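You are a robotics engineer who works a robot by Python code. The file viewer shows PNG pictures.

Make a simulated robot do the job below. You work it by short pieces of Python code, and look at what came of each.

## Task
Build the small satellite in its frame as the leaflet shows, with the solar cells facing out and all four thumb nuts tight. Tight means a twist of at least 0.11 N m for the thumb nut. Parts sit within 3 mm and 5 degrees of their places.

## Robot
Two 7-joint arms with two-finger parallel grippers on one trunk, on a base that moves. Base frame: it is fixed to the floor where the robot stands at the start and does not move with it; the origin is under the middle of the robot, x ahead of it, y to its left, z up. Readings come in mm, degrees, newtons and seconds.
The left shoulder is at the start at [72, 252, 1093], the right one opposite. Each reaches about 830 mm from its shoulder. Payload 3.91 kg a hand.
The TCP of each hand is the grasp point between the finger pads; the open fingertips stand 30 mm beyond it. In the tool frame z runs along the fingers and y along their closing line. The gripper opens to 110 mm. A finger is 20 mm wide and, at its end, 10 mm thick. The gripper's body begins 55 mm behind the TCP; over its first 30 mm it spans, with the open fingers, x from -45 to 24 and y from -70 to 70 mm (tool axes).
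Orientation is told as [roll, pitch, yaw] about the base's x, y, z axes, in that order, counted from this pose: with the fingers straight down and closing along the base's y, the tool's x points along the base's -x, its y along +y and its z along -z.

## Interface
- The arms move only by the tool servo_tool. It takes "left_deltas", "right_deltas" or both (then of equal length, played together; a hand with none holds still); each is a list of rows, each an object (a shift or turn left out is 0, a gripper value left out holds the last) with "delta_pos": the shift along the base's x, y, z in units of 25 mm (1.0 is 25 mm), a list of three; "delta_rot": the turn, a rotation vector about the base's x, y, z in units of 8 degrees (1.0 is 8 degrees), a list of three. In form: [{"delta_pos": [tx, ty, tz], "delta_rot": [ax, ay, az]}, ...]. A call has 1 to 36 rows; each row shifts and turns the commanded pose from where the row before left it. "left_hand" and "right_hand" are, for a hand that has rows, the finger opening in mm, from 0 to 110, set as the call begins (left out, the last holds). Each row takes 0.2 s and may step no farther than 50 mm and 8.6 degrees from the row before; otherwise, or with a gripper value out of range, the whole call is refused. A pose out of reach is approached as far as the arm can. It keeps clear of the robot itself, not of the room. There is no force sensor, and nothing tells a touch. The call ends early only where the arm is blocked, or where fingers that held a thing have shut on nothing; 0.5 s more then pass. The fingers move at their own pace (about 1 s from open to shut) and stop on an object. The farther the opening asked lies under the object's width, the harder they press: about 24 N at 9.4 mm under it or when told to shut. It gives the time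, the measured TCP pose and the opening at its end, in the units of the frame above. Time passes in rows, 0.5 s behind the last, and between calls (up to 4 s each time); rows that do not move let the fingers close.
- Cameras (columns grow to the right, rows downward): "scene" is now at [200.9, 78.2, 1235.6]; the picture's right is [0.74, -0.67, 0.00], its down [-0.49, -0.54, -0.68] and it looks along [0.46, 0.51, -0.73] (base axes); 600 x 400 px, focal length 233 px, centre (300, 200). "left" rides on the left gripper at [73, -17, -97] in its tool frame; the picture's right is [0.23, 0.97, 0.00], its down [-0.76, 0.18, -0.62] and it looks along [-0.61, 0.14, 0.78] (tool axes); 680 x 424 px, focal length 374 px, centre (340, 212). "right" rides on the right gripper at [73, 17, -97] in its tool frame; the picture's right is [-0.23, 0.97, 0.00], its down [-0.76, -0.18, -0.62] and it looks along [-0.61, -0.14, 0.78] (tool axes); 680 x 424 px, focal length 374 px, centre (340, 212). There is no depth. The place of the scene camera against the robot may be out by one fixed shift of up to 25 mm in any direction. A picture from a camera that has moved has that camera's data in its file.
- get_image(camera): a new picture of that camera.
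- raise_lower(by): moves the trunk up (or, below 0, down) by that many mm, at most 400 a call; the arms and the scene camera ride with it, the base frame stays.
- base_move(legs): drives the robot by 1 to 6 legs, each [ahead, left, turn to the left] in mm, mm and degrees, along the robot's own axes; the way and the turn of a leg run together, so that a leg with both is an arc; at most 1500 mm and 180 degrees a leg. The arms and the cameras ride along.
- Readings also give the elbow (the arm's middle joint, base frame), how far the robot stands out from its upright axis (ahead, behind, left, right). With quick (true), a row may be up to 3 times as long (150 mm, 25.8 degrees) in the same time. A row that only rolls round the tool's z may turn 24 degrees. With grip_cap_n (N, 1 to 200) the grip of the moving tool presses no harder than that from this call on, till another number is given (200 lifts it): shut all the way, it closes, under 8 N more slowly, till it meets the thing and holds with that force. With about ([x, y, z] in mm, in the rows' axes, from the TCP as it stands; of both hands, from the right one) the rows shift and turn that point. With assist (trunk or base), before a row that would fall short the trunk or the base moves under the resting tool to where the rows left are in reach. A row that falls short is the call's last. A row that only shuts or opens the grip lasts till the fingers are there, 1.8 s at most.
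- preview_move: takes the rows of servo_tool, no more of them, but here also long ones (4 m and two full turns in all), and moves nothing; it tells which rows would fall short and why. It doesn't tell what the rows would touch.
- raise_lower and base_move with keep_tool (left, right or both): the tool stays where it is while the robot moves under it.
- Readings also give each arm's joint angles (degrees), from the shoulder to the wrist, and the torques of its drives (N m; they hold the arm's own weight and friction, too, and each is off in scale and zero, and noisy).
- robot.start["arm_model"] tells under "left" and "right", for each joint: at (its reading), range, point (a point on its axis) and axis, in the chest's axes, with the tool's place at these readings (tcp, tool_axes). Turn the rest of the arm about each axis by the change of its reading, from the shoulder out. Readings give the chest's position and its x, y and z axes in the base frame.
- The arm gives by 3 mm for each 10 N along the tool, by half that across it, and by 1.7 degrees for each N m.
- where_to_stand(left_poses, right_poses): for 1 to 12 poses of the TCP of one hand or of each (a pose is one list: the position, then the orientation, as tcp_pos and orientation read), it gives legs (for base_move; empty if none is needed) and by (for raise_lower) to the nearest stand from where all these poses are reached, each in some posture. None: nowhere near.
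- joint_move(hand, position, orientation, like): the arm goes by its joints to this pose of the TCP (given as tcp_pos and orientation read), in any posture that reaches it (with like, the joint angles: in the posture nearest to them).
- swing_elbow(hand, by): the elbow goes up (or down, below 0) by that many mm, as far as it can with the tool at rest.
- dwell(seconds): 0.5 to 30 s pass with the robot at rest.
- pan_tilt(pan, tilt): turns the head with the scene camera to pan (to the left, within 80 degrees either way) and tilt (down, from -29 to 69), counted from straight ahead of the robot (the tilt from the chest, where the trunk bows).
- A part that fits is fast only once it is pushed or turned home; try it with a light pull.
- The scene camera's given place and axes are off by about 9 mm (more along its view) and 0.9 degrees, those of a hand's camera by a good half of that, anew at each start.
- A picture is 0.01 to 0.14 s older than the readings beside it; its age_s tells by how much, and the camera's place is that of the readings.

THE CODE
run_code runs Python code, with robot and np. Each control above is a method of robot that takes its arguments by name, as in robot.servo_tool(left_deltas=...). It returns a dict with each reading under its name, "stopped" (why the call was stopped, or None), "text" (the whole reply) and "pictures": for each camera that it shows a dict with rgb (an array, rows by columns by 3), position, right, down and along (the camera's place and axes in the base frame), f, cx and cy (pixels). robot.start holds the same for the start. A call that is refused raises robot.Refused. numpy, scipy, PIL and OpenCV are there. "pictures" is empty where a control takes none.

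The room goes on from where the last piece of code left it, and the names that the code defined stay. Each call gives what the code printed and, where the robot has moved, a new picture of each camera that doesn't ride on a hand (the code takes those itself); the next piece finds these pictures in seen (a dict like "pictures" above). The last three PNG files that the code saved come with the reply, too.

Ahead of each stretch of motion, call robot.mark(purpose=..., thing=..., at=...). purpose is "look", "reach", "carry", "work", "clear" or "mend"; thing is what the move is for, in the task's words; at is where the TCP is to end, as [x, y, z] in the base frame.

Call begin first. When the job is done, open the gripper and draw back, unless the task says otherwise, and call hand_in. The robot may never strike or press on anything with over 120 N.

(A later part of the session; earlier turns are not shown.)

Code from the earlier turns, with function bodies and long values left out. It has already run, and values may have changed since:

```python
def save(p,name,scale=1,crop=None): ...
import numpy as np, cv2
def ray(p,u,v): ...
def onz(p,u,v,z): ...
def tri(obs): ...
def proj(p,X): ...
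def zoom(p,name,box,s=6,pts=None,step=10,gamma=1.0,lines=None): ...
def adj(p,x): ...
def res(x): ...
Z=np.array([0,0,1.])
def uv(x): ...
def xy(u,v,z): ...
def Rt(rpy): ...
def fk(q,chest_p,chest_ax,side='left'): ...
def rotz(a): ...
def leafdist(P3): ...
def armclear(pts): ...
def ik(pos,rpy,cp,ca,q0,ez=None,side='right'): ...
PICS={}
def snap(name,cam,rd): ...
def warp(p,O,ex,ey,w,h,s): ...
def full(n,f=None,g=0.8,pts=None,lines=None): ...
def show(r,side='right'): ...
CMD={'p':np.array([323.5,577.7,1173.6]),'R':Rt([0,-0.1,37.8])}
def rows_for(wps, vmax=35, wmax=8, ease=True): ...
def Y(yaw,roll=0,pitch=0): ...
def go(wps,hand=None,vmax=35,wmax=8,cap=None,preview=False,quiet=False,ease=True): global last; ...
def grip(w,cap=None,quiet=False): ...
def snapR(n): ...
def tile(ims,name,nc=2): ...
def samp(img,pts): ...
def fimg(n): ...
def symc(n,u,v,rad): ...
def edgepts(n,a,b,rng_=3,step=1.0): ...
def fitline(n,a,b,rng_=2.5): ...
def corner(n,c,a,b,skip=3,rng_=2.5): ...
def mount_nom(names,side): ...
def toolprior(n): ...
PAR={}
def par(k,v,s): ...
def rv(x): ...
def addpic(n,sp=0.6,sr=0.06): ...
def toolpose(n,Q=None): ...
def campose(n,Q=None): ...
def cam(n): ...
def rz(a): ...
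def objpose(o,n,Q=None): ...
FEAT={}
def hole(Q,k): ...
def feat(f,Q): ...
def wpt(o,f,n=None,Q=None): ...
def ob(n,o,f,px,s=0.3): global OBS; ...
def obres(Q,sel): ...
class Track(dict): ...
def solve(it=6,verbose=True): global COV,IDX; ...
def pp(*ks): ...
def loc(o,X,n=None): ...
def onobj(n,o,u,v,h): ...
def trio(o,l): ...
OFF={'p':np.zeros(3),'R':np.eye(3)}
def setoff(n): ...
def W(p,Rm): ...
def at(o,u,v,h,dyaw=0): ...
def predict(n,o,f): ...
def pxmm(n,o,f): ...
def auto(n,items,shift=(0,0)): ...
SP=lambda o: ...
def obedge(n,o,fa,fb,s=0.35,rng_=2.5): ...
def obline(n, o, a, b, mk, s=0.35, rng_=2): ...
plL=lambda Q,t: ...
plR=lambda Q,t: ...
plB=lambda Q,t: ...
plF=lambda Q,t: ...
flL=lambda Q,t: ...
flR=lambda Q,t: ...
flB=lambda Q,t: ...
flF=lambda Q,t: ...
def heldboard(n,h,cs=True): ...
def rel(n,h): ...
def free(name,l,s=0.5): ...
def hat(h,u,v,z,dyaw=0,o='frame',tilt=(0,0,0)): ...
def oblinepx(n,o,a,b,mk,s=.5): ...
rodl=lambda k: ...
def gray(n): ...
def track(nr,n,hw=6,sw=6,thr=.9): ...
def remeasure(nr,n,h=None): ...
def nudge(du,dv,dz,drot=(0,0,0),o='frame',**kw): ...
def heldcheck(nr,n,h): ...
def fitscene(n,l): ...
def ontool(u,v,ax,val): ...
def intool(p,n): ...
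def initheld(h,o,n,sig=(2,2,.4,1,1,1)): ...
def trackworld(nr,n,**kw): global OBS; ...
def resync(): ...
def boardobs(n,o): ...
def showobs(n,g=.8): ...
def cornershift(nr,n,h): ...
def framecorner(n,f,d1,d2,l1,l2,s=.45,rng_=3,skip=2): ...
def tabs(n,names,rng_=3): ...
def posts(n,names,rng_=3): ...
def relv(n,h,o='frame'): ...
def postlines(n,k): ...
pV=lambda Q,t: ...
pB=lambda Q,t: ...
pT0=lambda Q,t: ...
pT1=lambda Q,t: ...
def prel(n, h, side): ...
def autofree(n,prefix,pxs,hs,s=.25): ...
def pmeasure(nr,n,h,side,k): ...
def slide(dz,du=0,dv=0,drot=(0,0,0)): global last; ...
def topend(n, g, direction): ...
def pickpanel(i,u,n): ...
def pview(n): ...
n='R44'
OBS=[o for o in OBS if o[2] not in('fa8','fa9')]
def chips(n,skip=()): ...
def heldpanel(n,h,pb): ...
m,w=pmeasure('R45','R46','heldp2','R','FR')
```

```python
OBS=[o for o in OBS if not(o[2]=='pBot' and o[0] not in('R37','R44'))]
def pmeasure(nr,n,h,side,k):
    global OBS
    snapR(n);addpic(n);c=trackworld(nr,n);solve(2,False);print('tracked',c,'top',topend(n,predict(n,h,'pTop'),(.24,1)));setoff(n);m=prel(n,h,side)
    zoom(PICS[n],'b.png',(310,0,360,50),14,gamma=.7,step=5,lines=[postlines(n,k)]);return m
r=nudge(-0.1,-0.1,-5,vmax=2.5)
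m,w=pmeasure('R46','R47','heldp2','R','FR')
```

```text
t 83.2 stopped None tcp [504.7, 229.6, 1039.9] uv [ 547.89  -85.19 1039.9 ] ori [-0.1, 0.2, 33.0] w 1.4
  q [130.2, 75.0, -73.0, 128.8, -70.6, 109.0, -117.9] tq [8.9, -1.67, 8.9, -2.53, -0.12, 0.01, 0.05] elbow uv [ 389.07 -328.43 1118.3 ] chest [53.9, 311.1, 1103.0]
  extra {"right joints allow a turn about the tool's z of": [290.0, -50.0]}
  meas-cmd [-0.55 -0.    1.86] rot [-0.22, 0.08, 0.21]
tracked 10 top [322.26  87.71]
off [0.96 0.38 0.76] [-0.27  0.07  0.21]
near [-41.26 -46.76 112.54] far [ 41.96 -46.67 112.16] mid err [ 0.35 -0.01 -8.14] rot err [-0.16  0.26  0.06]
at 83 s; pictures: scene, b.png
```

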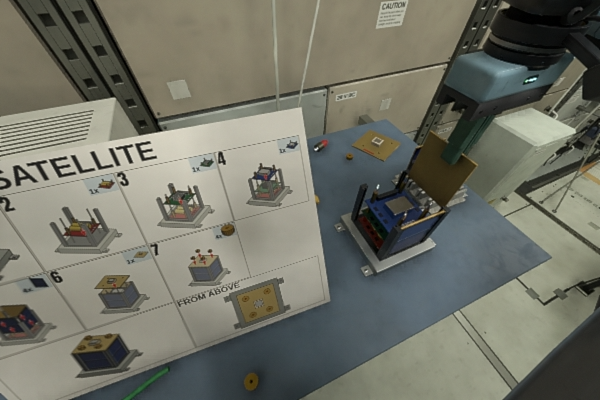

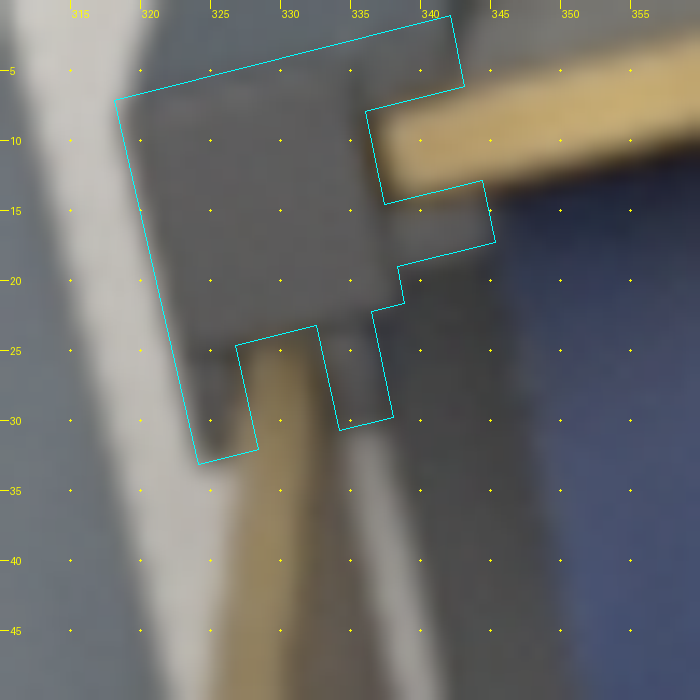

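```python
r=slide(-87.2,du=-.5,dv=-.2,drot=(.1,-.2,0))
assert r['stopped'] is None and r['right_tcp_pos'][2]-CMD['p'][2]<3.5
snapR('R48')
robot.mark(purpose='clear',thing='second solar panel',at=list(wpt('frame',lambda Q:(-8,-46.7,180))))
grip(15,quiet=True);snapR('R49')
tile([zoom(PICS[k],None,(295,50,365,130),9,gamma=.6,step=5) for k in('R48','R49')],'b.png')
robot.mark(purpose='reach',thing='third solar panel',at=list(wpt('rack',lambda Q:(14.2,8,114))))
OFF['p']=np.array([-0.5,0.4,1.2]);OFF['R']=rv([-0.1,0.03,-0.1])
r=go([(CMD['p']+Z*36,CMD['R']),at('frame',0,-60,178,-8),at('rack',10,20,170,-85),at('rack',14,8,155,-90),at('rack',14,8,138,-90)],vmax=28)
def overpanel(i,n):
    snapR(n);addpic(n);pts=[]
    for j in range(i,5):
        k='p%dL'%j;g=predict(n,'world',k);c=topend(n,g,predict(n,'world','p%dR'%j)-g);ob(n,'world',k,c,.4);pts.append(c)
    solve(3,False);setoff(n);zoom(PICS[n],'a.png',(270,0,530,290),3,gamma=.6,pts=pts)
overpanel(3,'R50')
```

```text
t 85.9 stopped None tcp [505.3, 229.3, 952.5] uv [548.22 -85.77 952.5 ] ori [0.1, -0.2, 33.0] w 1.4
  q [121.7, 79.4, -81.4, 134.2, -82.8, 96.9, -119.9] tq [8.59, -0.78, 9.15, -1.34, 0.3, -0.12, 0.01] elbow uv [ 365.71 -336.66 1101.4 ] chest [55.7, 310.9, 1104.4]
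  extra {"right joints allow a turn about the tool's z of": [290.0, -50.0]}
  meas-cmd [0.36 0.14 1.66]
t 90.0 stopped None tcp [645.9, 175.2, 956.1] uv [ 636.04 -208.18  956.1 ] ori [0.1, 0.1, -57.3] w 15.5
  q [121.9, 81.3, -82.6, 107.3, -87.0, 98.3, -58.7] tq [9.78, -0.45, 10.92, -0.41, -0.15, -0.03, 0.07] elbow uv [ 356.36 -336.5  1101.  ] chest [55.5, 311.5, 1103.0]
  extra {"right joints allow a turn about the tool's z of": [230.0, -110.0]}
  meas-cmd [1.37 0.01 1.6 ] rot [0.04, 0.0, -0.33]
off [0.55 0.66 1.46] [ 0.08  0.05 -0.25]
at 90 s; pictures: scene, b.png, a.png
```

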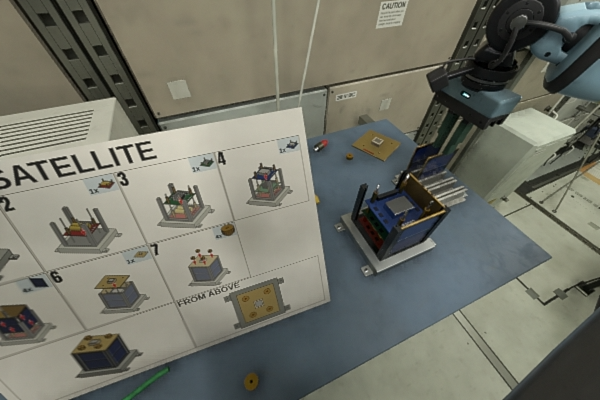

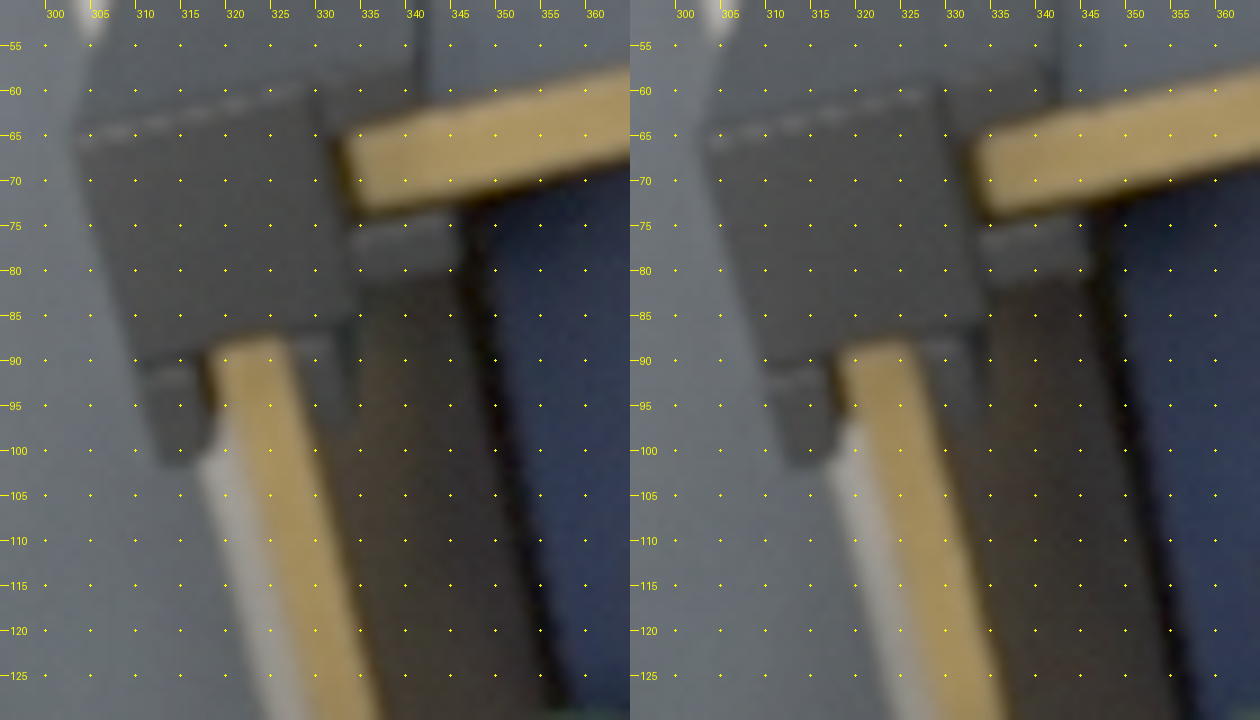

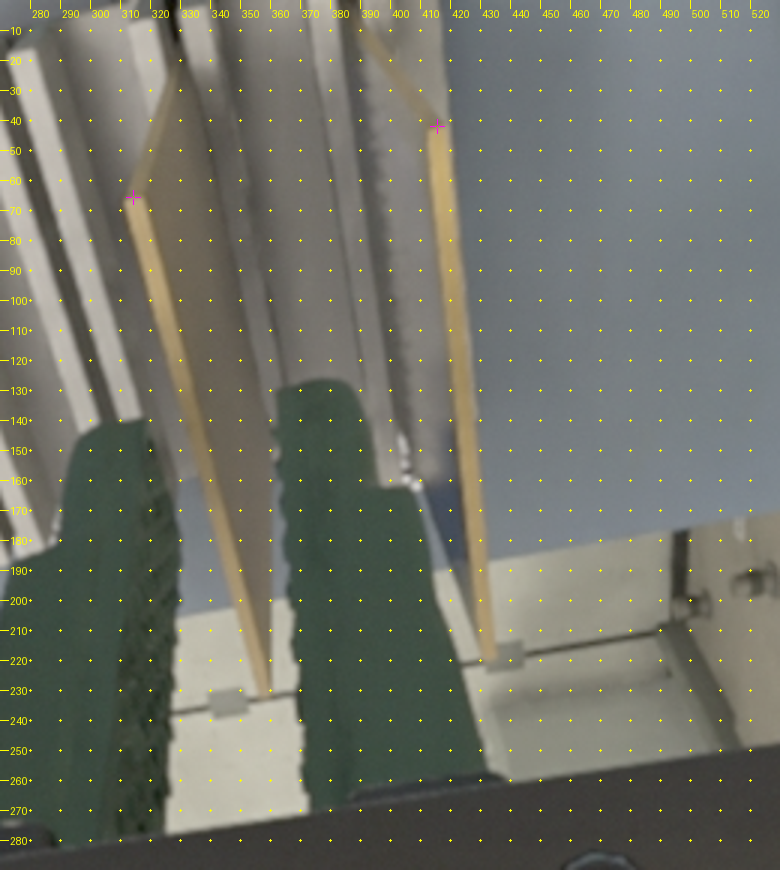

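```python
OFF['p']=np.array([0.2,0.55,1.3]);OFF['R']=rv([-0.05,0.03,-0.15])
pickpanel(3,14.2,'R51')
robot.mark(purpose='carry',thing='third solar panel',at=list(wpt('frame',lambda Q:(8,46.7,134))))
w1=[at('rack',14.6,8,150,-90),at('rack',13,8,222,-90)]
OFF['p']=np.array([0.1,0.5,0.9]);OFF['R']=rv([-0.1,0.05,-0.1])
wp=w1+[at('frame',65,-125,249,-105),at('frame',10,35,249,-178),at('frame',8,46.7,243,-180),at('frame',8,46.7,233.5,-180)]
t_=go(wp,vmax=22,preview=True);print(t_);assert t_.startswith('every')
r=go(wp,vmax=22)
assert r['stopped'] is None
n='R52';snapR(n);addpic(n);pview(n)
```

```text
off [0.46 0.87 0.78] [ 0.03 -0.06 -0.2 ]
tcp in rack [ 14.6    8.13 113.48]
top in hand [-33.9   -3.6  -14.51]
w 1.5
every row is in reach
t 96.3 stopped None tcp [468.9, 316.6, 1050.5] uv [ 565.73    7.18 1050.5 ] ori [-0.1, -0.3, -147.0] w 1.5
  q [138.7, 58.3, -82.1, 125.6, -67.6, 103.1, 75.4] tq [11.91, -2.04, 9.77, -3.65, 0.04, 0.18, 0.07] elbow uv [ 463.4  -272.09 1159.  ] chest [55.6, 311.2, 1103.3]
  extra {"right joints allow a turn about the tool's z of": [100.0, -250.0]}
  meas-cmd [0.97 1.03 0.2 ] rot [-0.18, 0.36, 0.02]
at 96 s; pictures: scene, a.png, b.png
```

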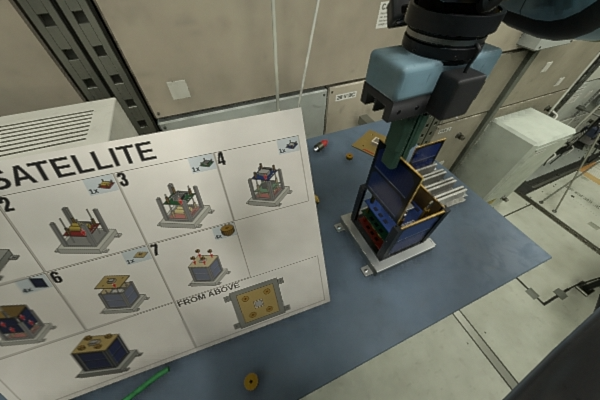

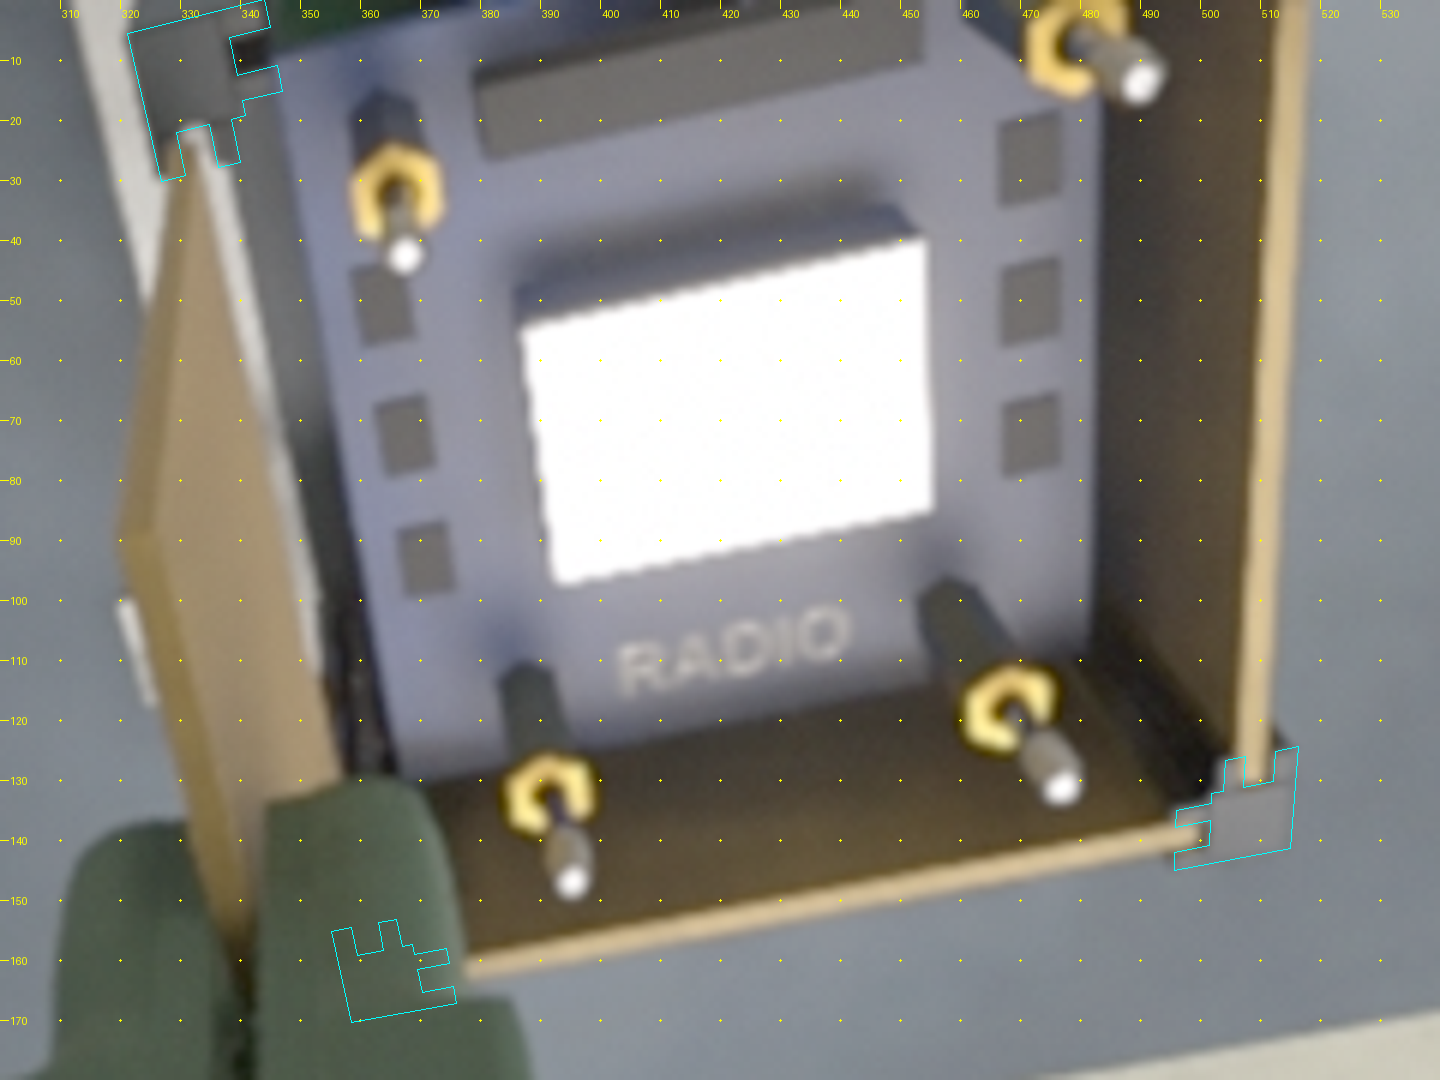

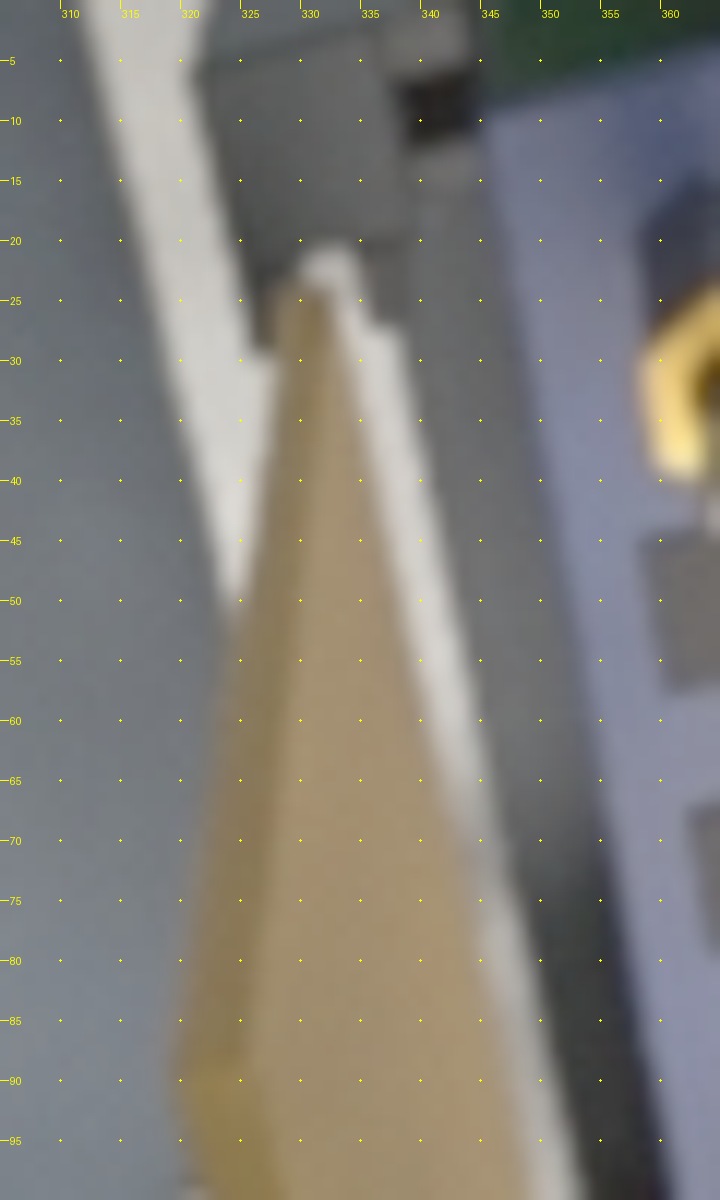

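```python
n='R52'
for k,px in [('tipBL',(367.4,42.5)),('tipBR',(489.8,13.6)),('tipFL',(395.3,146.8)),('tipFR',(476.8,131.2))]: ob(n,'frame',k,px,.3)
for k,px,s in [('gvBL',(332.1,20.9),.3),('duBL',(341.1,9.0),.3),('postFR',(515,141),.5)]: ob(n,'frame',k,px,s)
chips(n,skip=('chip11',));obline(n,'frame',(338.5,30),(344,58),flL);obline(n,'frame',(312.5,3),(321.5,42),plL)
heldpanel(n,'heldp3',(330.1,23.2));ob(n,'heldp3','pTop',(322.4,88.5),.4)
solve(4);pp('heldp3','Mright','pan');setoff(n);m,w=prel(n,'heldp3','L')
r=nudge(-.8*m[0],-.75*m[1],1.7-m[2],vmax=2)
m,w=pmeasure('R52','R53','heldp3','L','BL')
```

```text
rms 0.63 537
  out ('R14', 'frame', <function obline.<locals>.<lambda> at 0x7f720f1b93a0>) [-1.15  0.  ]
  out ('R30', 'world', 'p1L') [ 1.58 -0.09]
  out ('R47', 'frame', 'postBL') [0.63 1.41]
  out ('R52', 'frame', 'gvBL') [-0.99  0.69]
heldp3 [   7.86   -0.15 -108.72   -0.1    -0.03    0.01] +- [0.17 0.07 0.37 0.07 0.08 0.08]
Mright [ 0.82 -1.4  -5.5   0.36  0.45 -0.37] +- [0.15 0.09 0.29 0.02 0.03 0.04]
pan [41.61  1.09 93.93] +- [0.05 0.04 0.35]
off [1.   0.83 0.13] [-0.15  0.39  0.02]
near [ 42.07  46.95 123.81] far [-41.14  46.76 124.3 ] mid err [0.47 0.16 3.59] rot err [0.25 0.34 0.13]
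t 96.9 stopped None tcp [469.0, 315.4, 1049.9] uv [ 565.16    6.12 1049.9 ] ori [-0.1, -0.2, -147.0] w 1.5
  q [138.5, 58.6, -82.1, 125.8, -67.8, 103.0, 75.2] tq [11.44, -2.05, 9.43, -2.96, -0.13, 0.08, 0.05] elbow uv [ 460.66 -272.45 1157.9 ] chest [55.5, 311.4, 1103.3]
  extra {"right joints allow a turn about the tool's z of": [100.0, -250.0]}
  meas-cmd [1.32 0.13 1.49] rot [-0.13, 0.27, 0.02]
tracked 11 top [322.1   80.06]
off [1.45 0.26 0.65] [-0.11  0.29  0.04]
near [ 41.95  46.07 122.48] far [-41.27  45.85 122.83] mid err [ 0.34 -0.74  2.24] rot err [0.23 0.24 0.15]
at 97 s; pictures: scene, b.png
```

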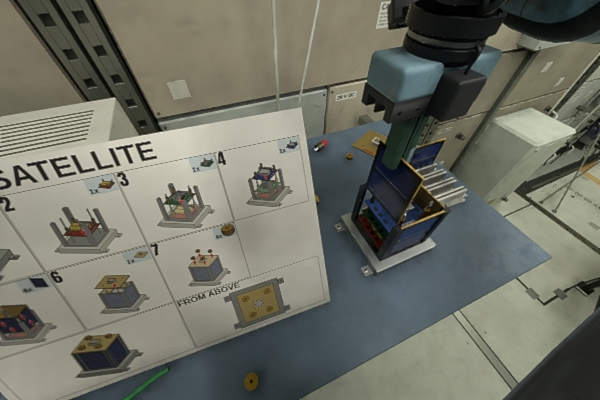

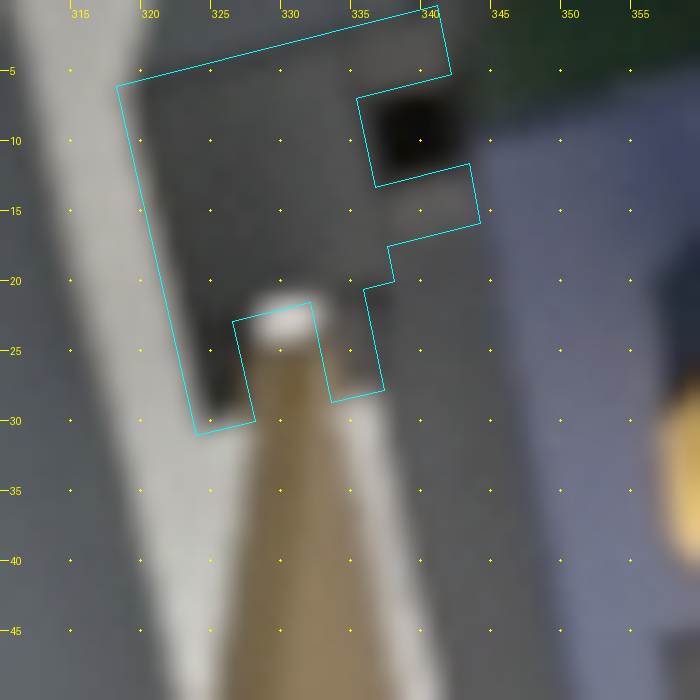

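```python
OBS=[o for o in OBS if not(isinstance(o[2],str) and o[2][:2] in('gu','gv'))]
solve(3,False)
for a in(('R38','heldp1','F'),('R39','heldp1','F'),('R46','heldp2','R'),('R47','heldp2','R'),('R53','heldp3','L')): m,w=prel(*a)
r=nudge(-0.1,0.6,-1,vmax=2)
m,w=pmeasure('R52','R54','heldp3','L','BL')
```

```text
near [-46.33  41.52 122.12] far [-46.18 -41.69 122.07] mid err [ 0.44 -0.09  1.64] rot err [0.04 0.23 0.11]
near [-47.39  41.67 117.33] far [-47.22 -41.55 117.37] mid err [-0.61  0.06 -3.1 ] rot err [-0.02  0.31  0.12]
near [-41.43 -46.62 117.98] far [ 41.79 -46.5  117.74] mid err [ 0.18  0.14 -2.59] rot err [-0.18  0.17  0.08]
near [-41.35 -46.85 112.72] far [ 41.86 -46.74 112.33] mid err [ 0.26 -0.09 -7.93] rot err [-0.17  0.26  0.07]
near [ 41.96  46.06 122.49] far [-41.26  45.85 122.83] mid err [ 0.35 -0.74  2.21] rot err [0.22 0.24 0.14]
t 97.3 stopped None tcp [467.7, 315.9, 1048.6] uv [ 564.34    7.25 1048.6 ] ori [-0.1, -0.2, -147.0] w 1.5
  q [138.4, 58.4, -82.1, 126.0, -67.9, 102.8, 75.5] tq [11.56, -2.64, 9.19, -3.11, -0.18, 0.06, 0.11] elbow uv [ 463.16 -269.18 1159.4 ] chest [55.5, 311.4, 1103.3]
  extra {"right joints allow a turn about the tool's z of": [100.0, -250.0]}
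  meas-cmd [0.43 0.18 1.19] rot [-0.13, 0.27, 0.02]
tracked 11 top [320.62  77.53]
off [0.85 0.69 0.82] [-0.1   0.31  0.03]
near [ 41.55  47.37 121.63] far [-41.66  47.21 121.98] mid err [-0.05  0.59  1.38] rot err [0.26 0.25 0.11]
at 97 s; pictures: scene, b.png
```

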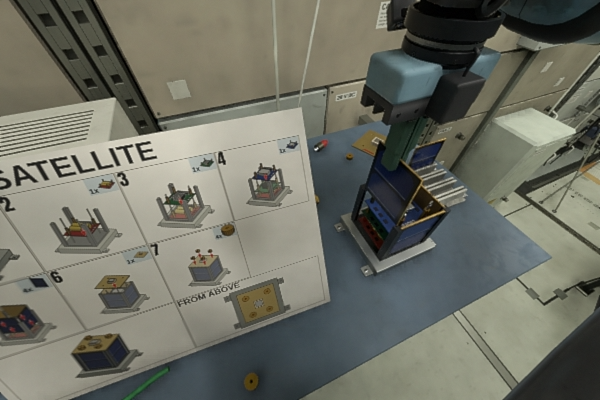

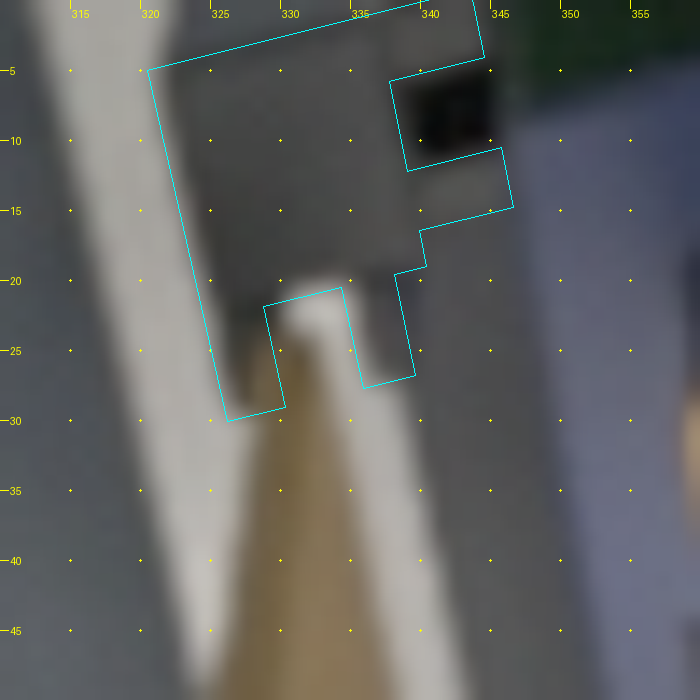

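```python
r=nudge(0.1,-0.15,-0.5)
m,w=pmeasure('R52','R55','heldp3','L','BL')
if abs(m[1]+0.12)<0.4 and -0.3<m[0]<0.6:
    r=nudge(0,0,-4.5,vmax=1.5)
    m,w=pmeasure('R55','R56','heldp3','L','BL')
    tile([zoom(PICS[k],None,(305,0,365,110),8,gamma=.6,step=5) for k in('R55','R56')],'a.png')
```

```text
t 97.9 stopped None tcp [468.0, 315.8, 1047.6] uv [ 564.54    7.01 1047.6 ] ori [-0.1, -0.2, -146.9] w 1.5
  q [138.2, 58.5, -82.1, 126.1, -68.0, 102.7, 75.5] tq [11.46, -1.91, 9.13, -3.0, -0.16, 0.03, 0.09] elbow uv [ 460.47 -273.64 1158.7 ] chest [55.5, 311.4, 1103.3]
  extra {"right joints allow a turn about the tool's z of": [100.0, -250.0]}
  meas-cmd [0.56 0.15 0.69] rot [-0.13, 0.27, 0.12]
tracked 11 top [319.68  80.02]
off [ 0.55  0.75 -0.02] [-0.09  0.28  0.07]
near [ 41.51  47.42 120.3 ] far [-41.7   47.21 120.61] mid err [-0.1   0.61  0.04] rot err [0.25 0.22 0.15]
at 98 s; pictures: scene, b.png
```

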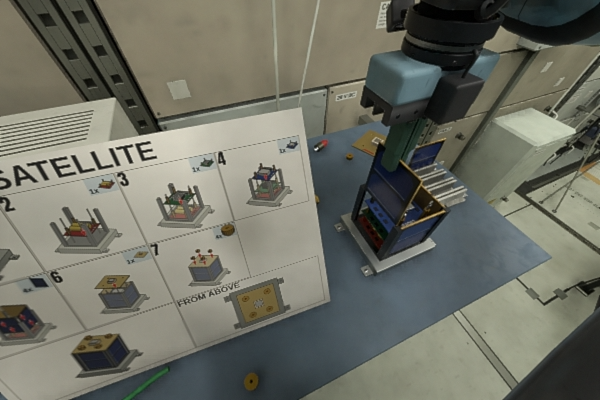

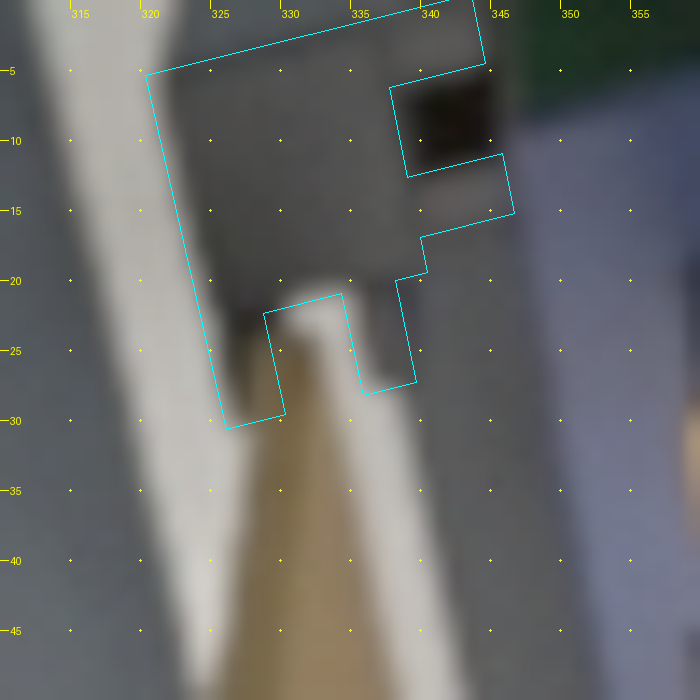

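```python
r=nudge(0.15,-0.3,-0.3)
m,w=pmeasure('R52','R56','heldp3','L','BL')
if abs(m[1]+0.12)<0.45 and -0.3<m[0]<0.7:
    r=nudge(0,0,-4.5,vmax=1.5)
    m,w=pmeasure('R56','R57','heldp3','L','BL')
    tile([zoom(PICS[k],None,(305,0,365,110),8,gamma=.6,step=5) for k in('R56','R57')],'a.png')
```

```text
t 98.2 stopped None tcp [468.0, 315.7, 1047.6] uv [ 564.48    6.92 1047.6 ] ori [-0.1, -0.2, -146.9] w 1.5
  q [138.2, 58.5, -82.1, 126.1, -68.0, 102.7, 75.5] tq [11.78, -1.93, 9.29, -3.21, -0.03, 0.1, 0.08] elbow uv [ 460.47 -273.64 1158.7 ] chest [55.5, 311.4, 1103.3]
  extra {"right joints allow a turn about the tool's z of": [100.0, -250.0]}
  meas-cmd [0.27 0.22 0.99] rot [-0.13, 0.27, 0.12]
tracked 11 top [322.24  88.15]
off [0.15 0.84 0.28] [-0.09  0.27  0.09]
near [ 41.41  47.38 120.29] far [-41.81  47.15 120.6 ] mid err [-0.2   0.56  0.03] rot err [0.24 0.21 0.16]
at 98 s; pictures: scene, b.png
```

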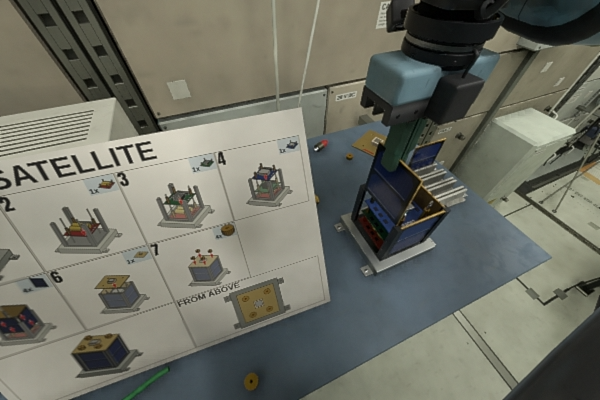

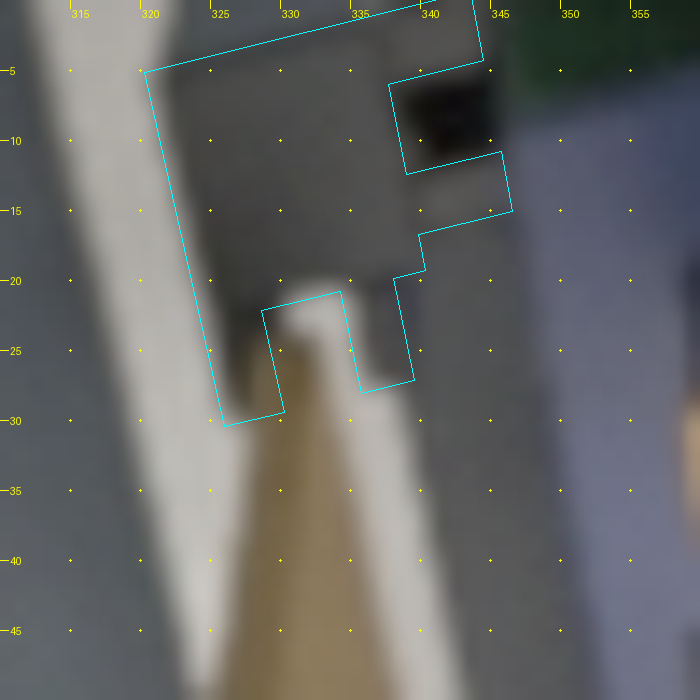

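```python
r=nudge(0,-0.1,-3,vmax=1)
m,w=pmeasure('R56','R57','heldp3','L','BL')
tile([zoom(PICS[k],None,(305,0,365,110),8,gamma=.6,step=5) for k in('R56','R57')],'a.png')
```

```text
t 99.3 stopped None tcp [468.0, 316.1, 1045.3] uv [ 564.7     7.26 1045.3 ] ori [-0.1, -0.2, -147.0] w 1.5
  q [138.0, 58.7, -82.2, 126.4, -68.3, 102.5, 75.4] tq [11.65, -2.42, 9.22, -3.18, -0.07, 0.1, 0.08] elbow uv [ 462.17 -274.88 1157.2 ] chest [55.5, 311.4, 1103.3]
  extra {"right joints allow a turn about the tool's z of": [100.0, -250.0]}
  meas-cmd [0.22 0.7  1.69] rot [-0.13, 0.27, 0.02]
tracked 11 top [323.82  88.08]
off [0.56 0.35 0.62] [-0.15  0.32  0.05]
near [ 41.35  46.57 117.57] far [-41.86  46.4  117.99] mid err [-0.25 -0.22 -2.65] rot err [0.23 0.29 0.12]
at 99 s; pictures: scene, b.png, a.png
```

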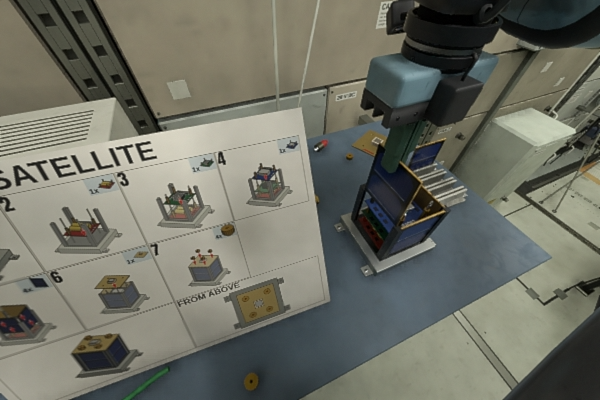

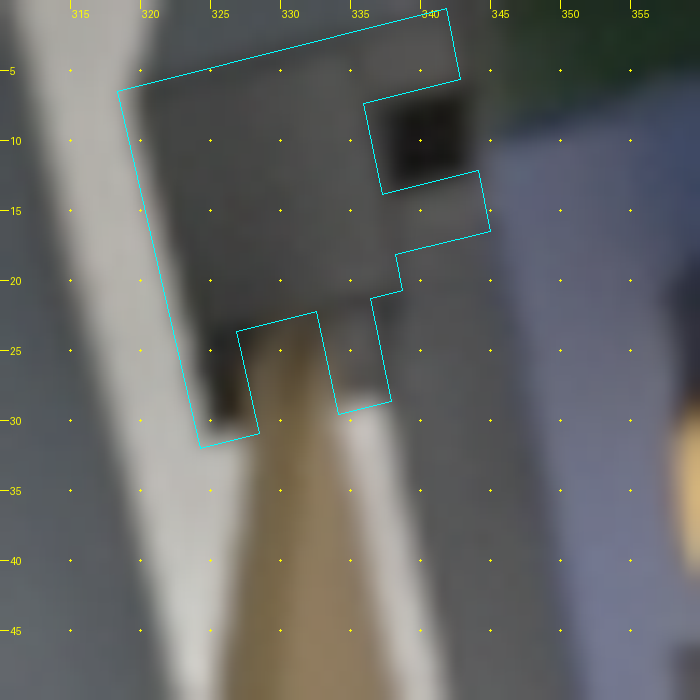

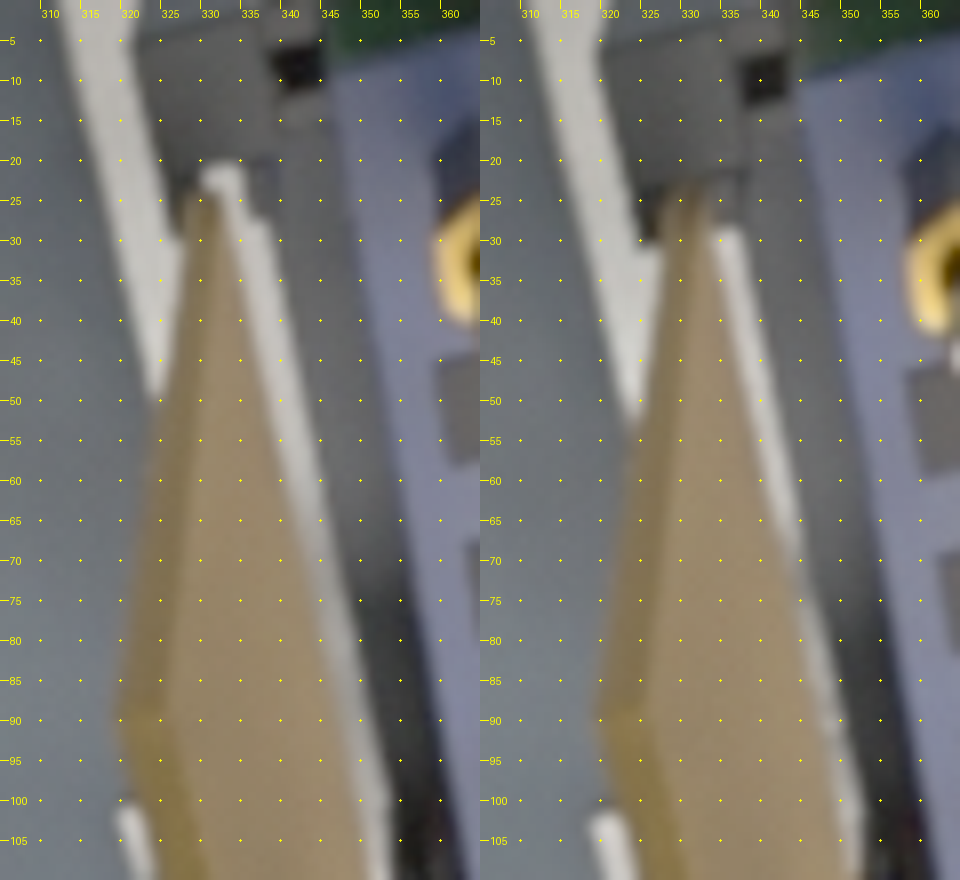

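```python
def topshift(a,b):
    A=gray(a)[80:100,316:330];B=gray(b)[74:106,313:333];M=cv2.matchTemplate(B,A,cv2.TM_CCOEFF_NORMED);j,i=np.unravel_index(M.argmax(),M.shape);return i-3,j-6,round(float(M.max()),2)
z0=m[2];r=nudge(0.1,0,-5,vmax=2.5)
m,w=pmeasure('R57','R58','heldp3','L','BL');s_=topshift('R56','R58');print(s_)
assert m[2]<z0-4 and abs(s_[1])<=1
r=slide(25.2-(PAR['posth'][0]+m[2]),du=-.2,dv=.25,drot=(-.15,-.2,0))
assert r['stopped'] is None and r['right_tcp_pos'][2]-CMD['p'][2]<3.5
snapR('R59')
robot.mark(purpose='clear',thing='third solar panel',at=list(wpt('frame',lambda Q:(8,46.7,180))))
grip(15,quiet=True);snapR('R60')
tile([zoom(PICS[k],None,(295,50,365,130),9,gamma=.6,step=5) for k in('R59','R60')],'b.png')
robot.mark(purpose='reach',thing='fourth solar panel',at=list(wpt('rack',lambda Q:(45.2,8,114))))
OFF['p']=np.array([0.2,0.55,1.2]);OFF['R']=rv([-0.05,0.03,-0.05])
r=go([(CMD['p']+Z*36,CMD['R']),at('frame',14,30,182,-172),at('frame',55,-70,182,-135),at('rack',45,20,168,-94),at('rack',45,8,155,-90),at('rack',45,8,138,-90)],vmax=28)
overpanel(4,'R61')
```

```text
t 100.2 stopped None tcp [467.3, 315.0, 1038.9] uv [ 563.51    6.72 1038.9 ] ori [-0.1, -0.2, -146.9] w 1.5
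  q [137.4, 58.9, -82.5, 126.8, -69.0, 102.0, 75.5] tq [11.49, -1.78, 9.16, -3.0, -0.16, 0.03, 0.1] elbow uv [ 460.77 -276.47 1155.8 ] chest [55.5, 311.4, 1103.3]
  extra {"right joints allow a turn about the tool's z of": [100.0, -250.0]}
  meas-cmd [-0.57 -0.45  0.29] rot [-0.13, 0.27, 0.12]
tracked 10 top [323.58  88.14]
off [0.18 0.35 0.77] [-0.17  0.27  0.11]
near [ 41.21  46.72 112.75] far [-42.    46.47 113.11] mid err [-0.39 -0.1  -7.52] rot err [0.18 0.25 0.18]
(np.int64(0), np.int64(0), 0.97)
t 103.0 stopped None tcp [467.9, 314.6, 952.5] uv [563.8    6.06 952.5 ] ori [0.0, 0.1, -147.0] w 1.5
  q [128.7, 61.2, -89.3, 132.1, -81.7, 93.2, 75.9] tq [11.13, -0.93, 9.26, -2.15, -0.71, 0.04, 0.06] elbow uv [ 462.57 -280.64 1117.7 ] chest [55.2, 311.3, 1102.8]
  extra {"right joints allow a turn about the tool's z of": [90.0, -250.0]}
  meas-cmd [ 0.34 -0.95  1.62]
t 107.1 stopped None tcp [669.2, 191.6, 954.8] uv [ 664.52 -207.27  954.8 ] ori [-0.1, 0.2, -57.2] w 15.5
  q [122.6, 76.6, -84.1, 100.6, -87.6, 97.9, -60.8] tq [10.87, -0.51, 11.33, -0.44, -0.07, 0.0, 0.12] elbow uv [ 382.71 -327.37 1103.  ] chest [55.2, 311.1, 1104.0]
  extra {"right joints allow a turn about the tool's z of": [230.0, -110.0]}
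  meas-cmd [-0.65 -0.29  0.24] rot [0.06, 0.22, -0.18]
off [-0.08  0.39 -0.31] [ 0.16  0.23 -0.16]
at 107 s; pictures: scene, b.png, a.png
```

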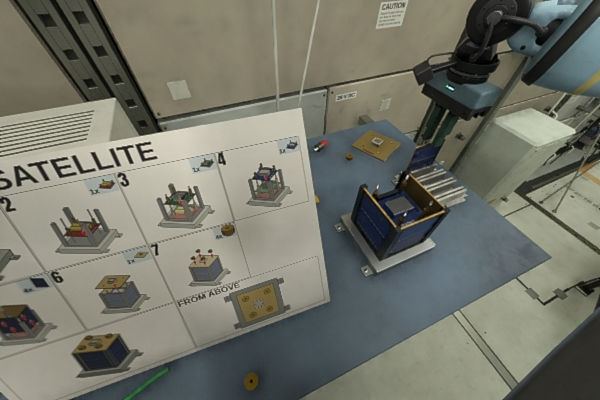

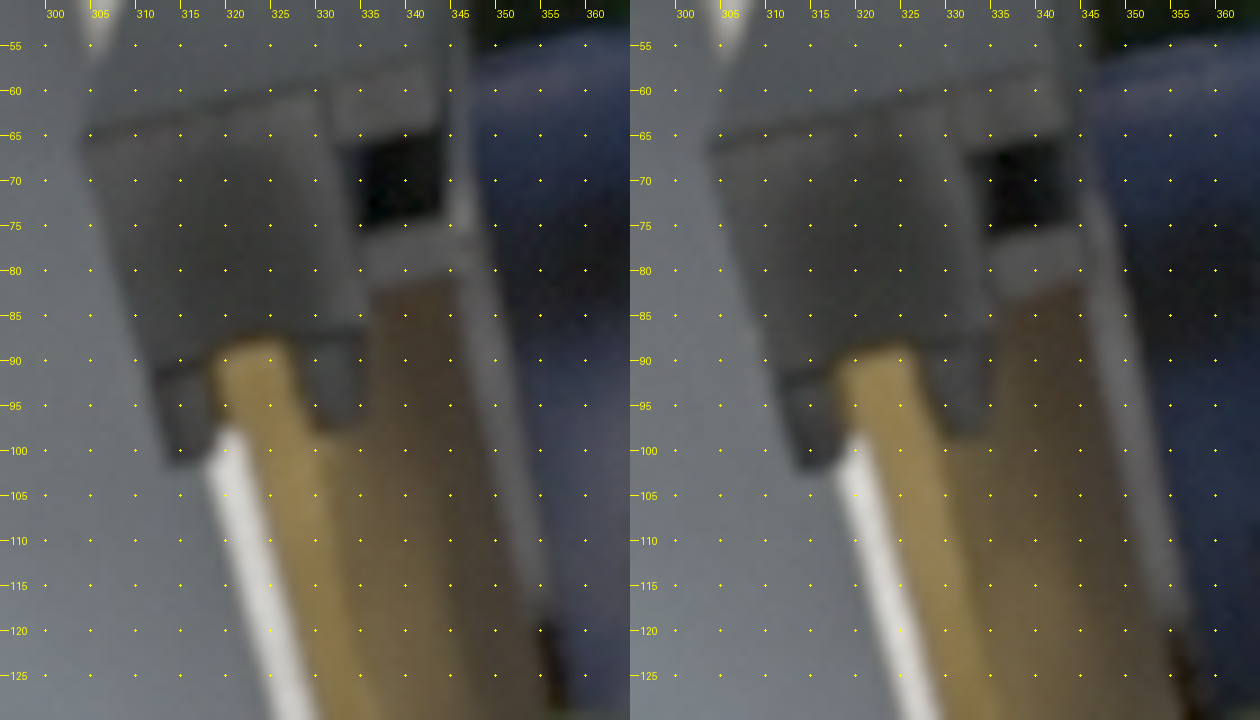

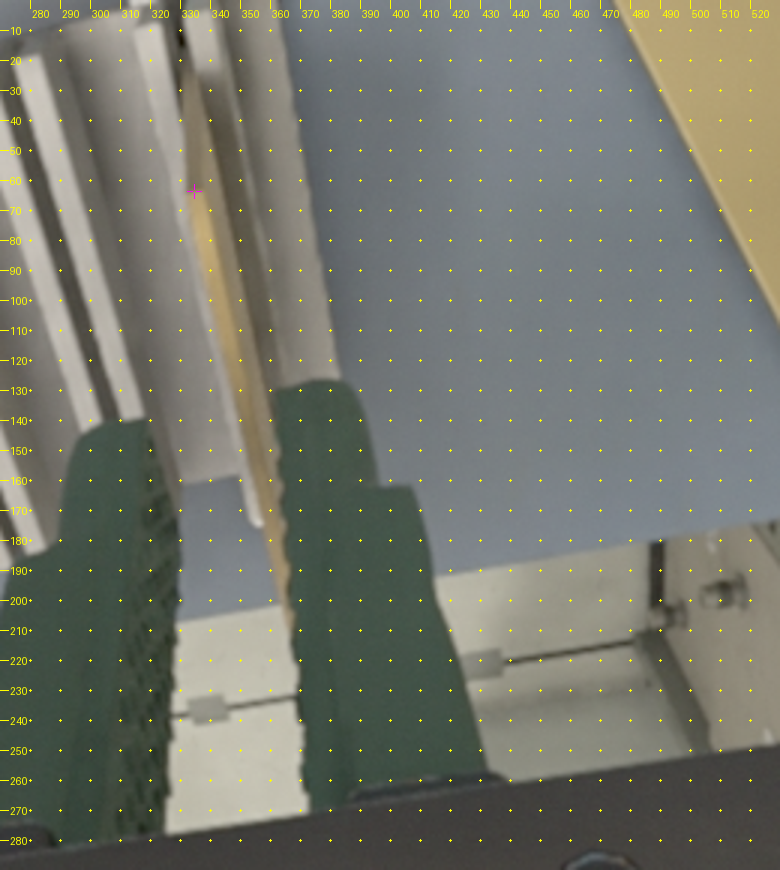

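```python
x=PAR['p4L'].copy();x[2]=PAR['p3L'][2];par('p4L',x,np.array([5,5,.15]));solve(2,False)
OFF['p']=np.array([0,0.45,0.6]);OFF['R']=rv([0.02,0.08,-0.1])
pickpanel(4,45.4,'R62')
robot.mark(purpose='carry',thing='fourth solar panel',at=list(wpt('frame',lambda Q:(46.7,-8,134))))
w1=[at('rack',44.9,8,150,-90),at('rack',44,8,225,-130)]
OFF['p']=np.array([0.4,0.5,0.6]);OFF['R']=rv([-0.1,0.15,0.05])
wp=w1+[at('frame',90,-115,249,-175),at('frame',48,-15,249,-262),at('frame',46.7,-8,243,-270),at('frame',46.7,-8,233.5,-270)]
t_=go(wp,vmax=22,preview=True);print(t_);assert t_.startswith('every')
r=go(wp,vmax=22)
assert r['stopped'] is None
n='R63';snapR(n);addpic(n);pview(n);full(n)
```

```text
off [0.09 1.13 0.67] [ 0.35  0.43 -0.26]
tcp in rack [ 45.84   8.52 114.12]
top in hand [-33.42   1.95 -15.51]
w 1.6
every row is in reach
t 114.6 stopped None tcp [529.8, 290.7, 1051.1] uv [ 602.41  -47.9  1051.1 ] ori [-0.1, 0.2, 122.8] w 1.4
  q [139.8, 63.9, -85.8, 118.5, -71.7, 104.9, 152.2] tq [11.28, -2.6, 9.87, -2.46, -0.21, 0.01, 0.05] elbow uv [ 439.98 -295.   1155.7 ] chest [55.4, 311.1, 1103.7]
  extra {"right joints allow a turn about the tool's z of": [20.0, -320.0]}
  meas-cmd [ 0.   -0.08  0.38] rot [-0.21, -0.04, -0.08]
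at 115 s; pictures: scene, a.png, b.png, R63.png
```

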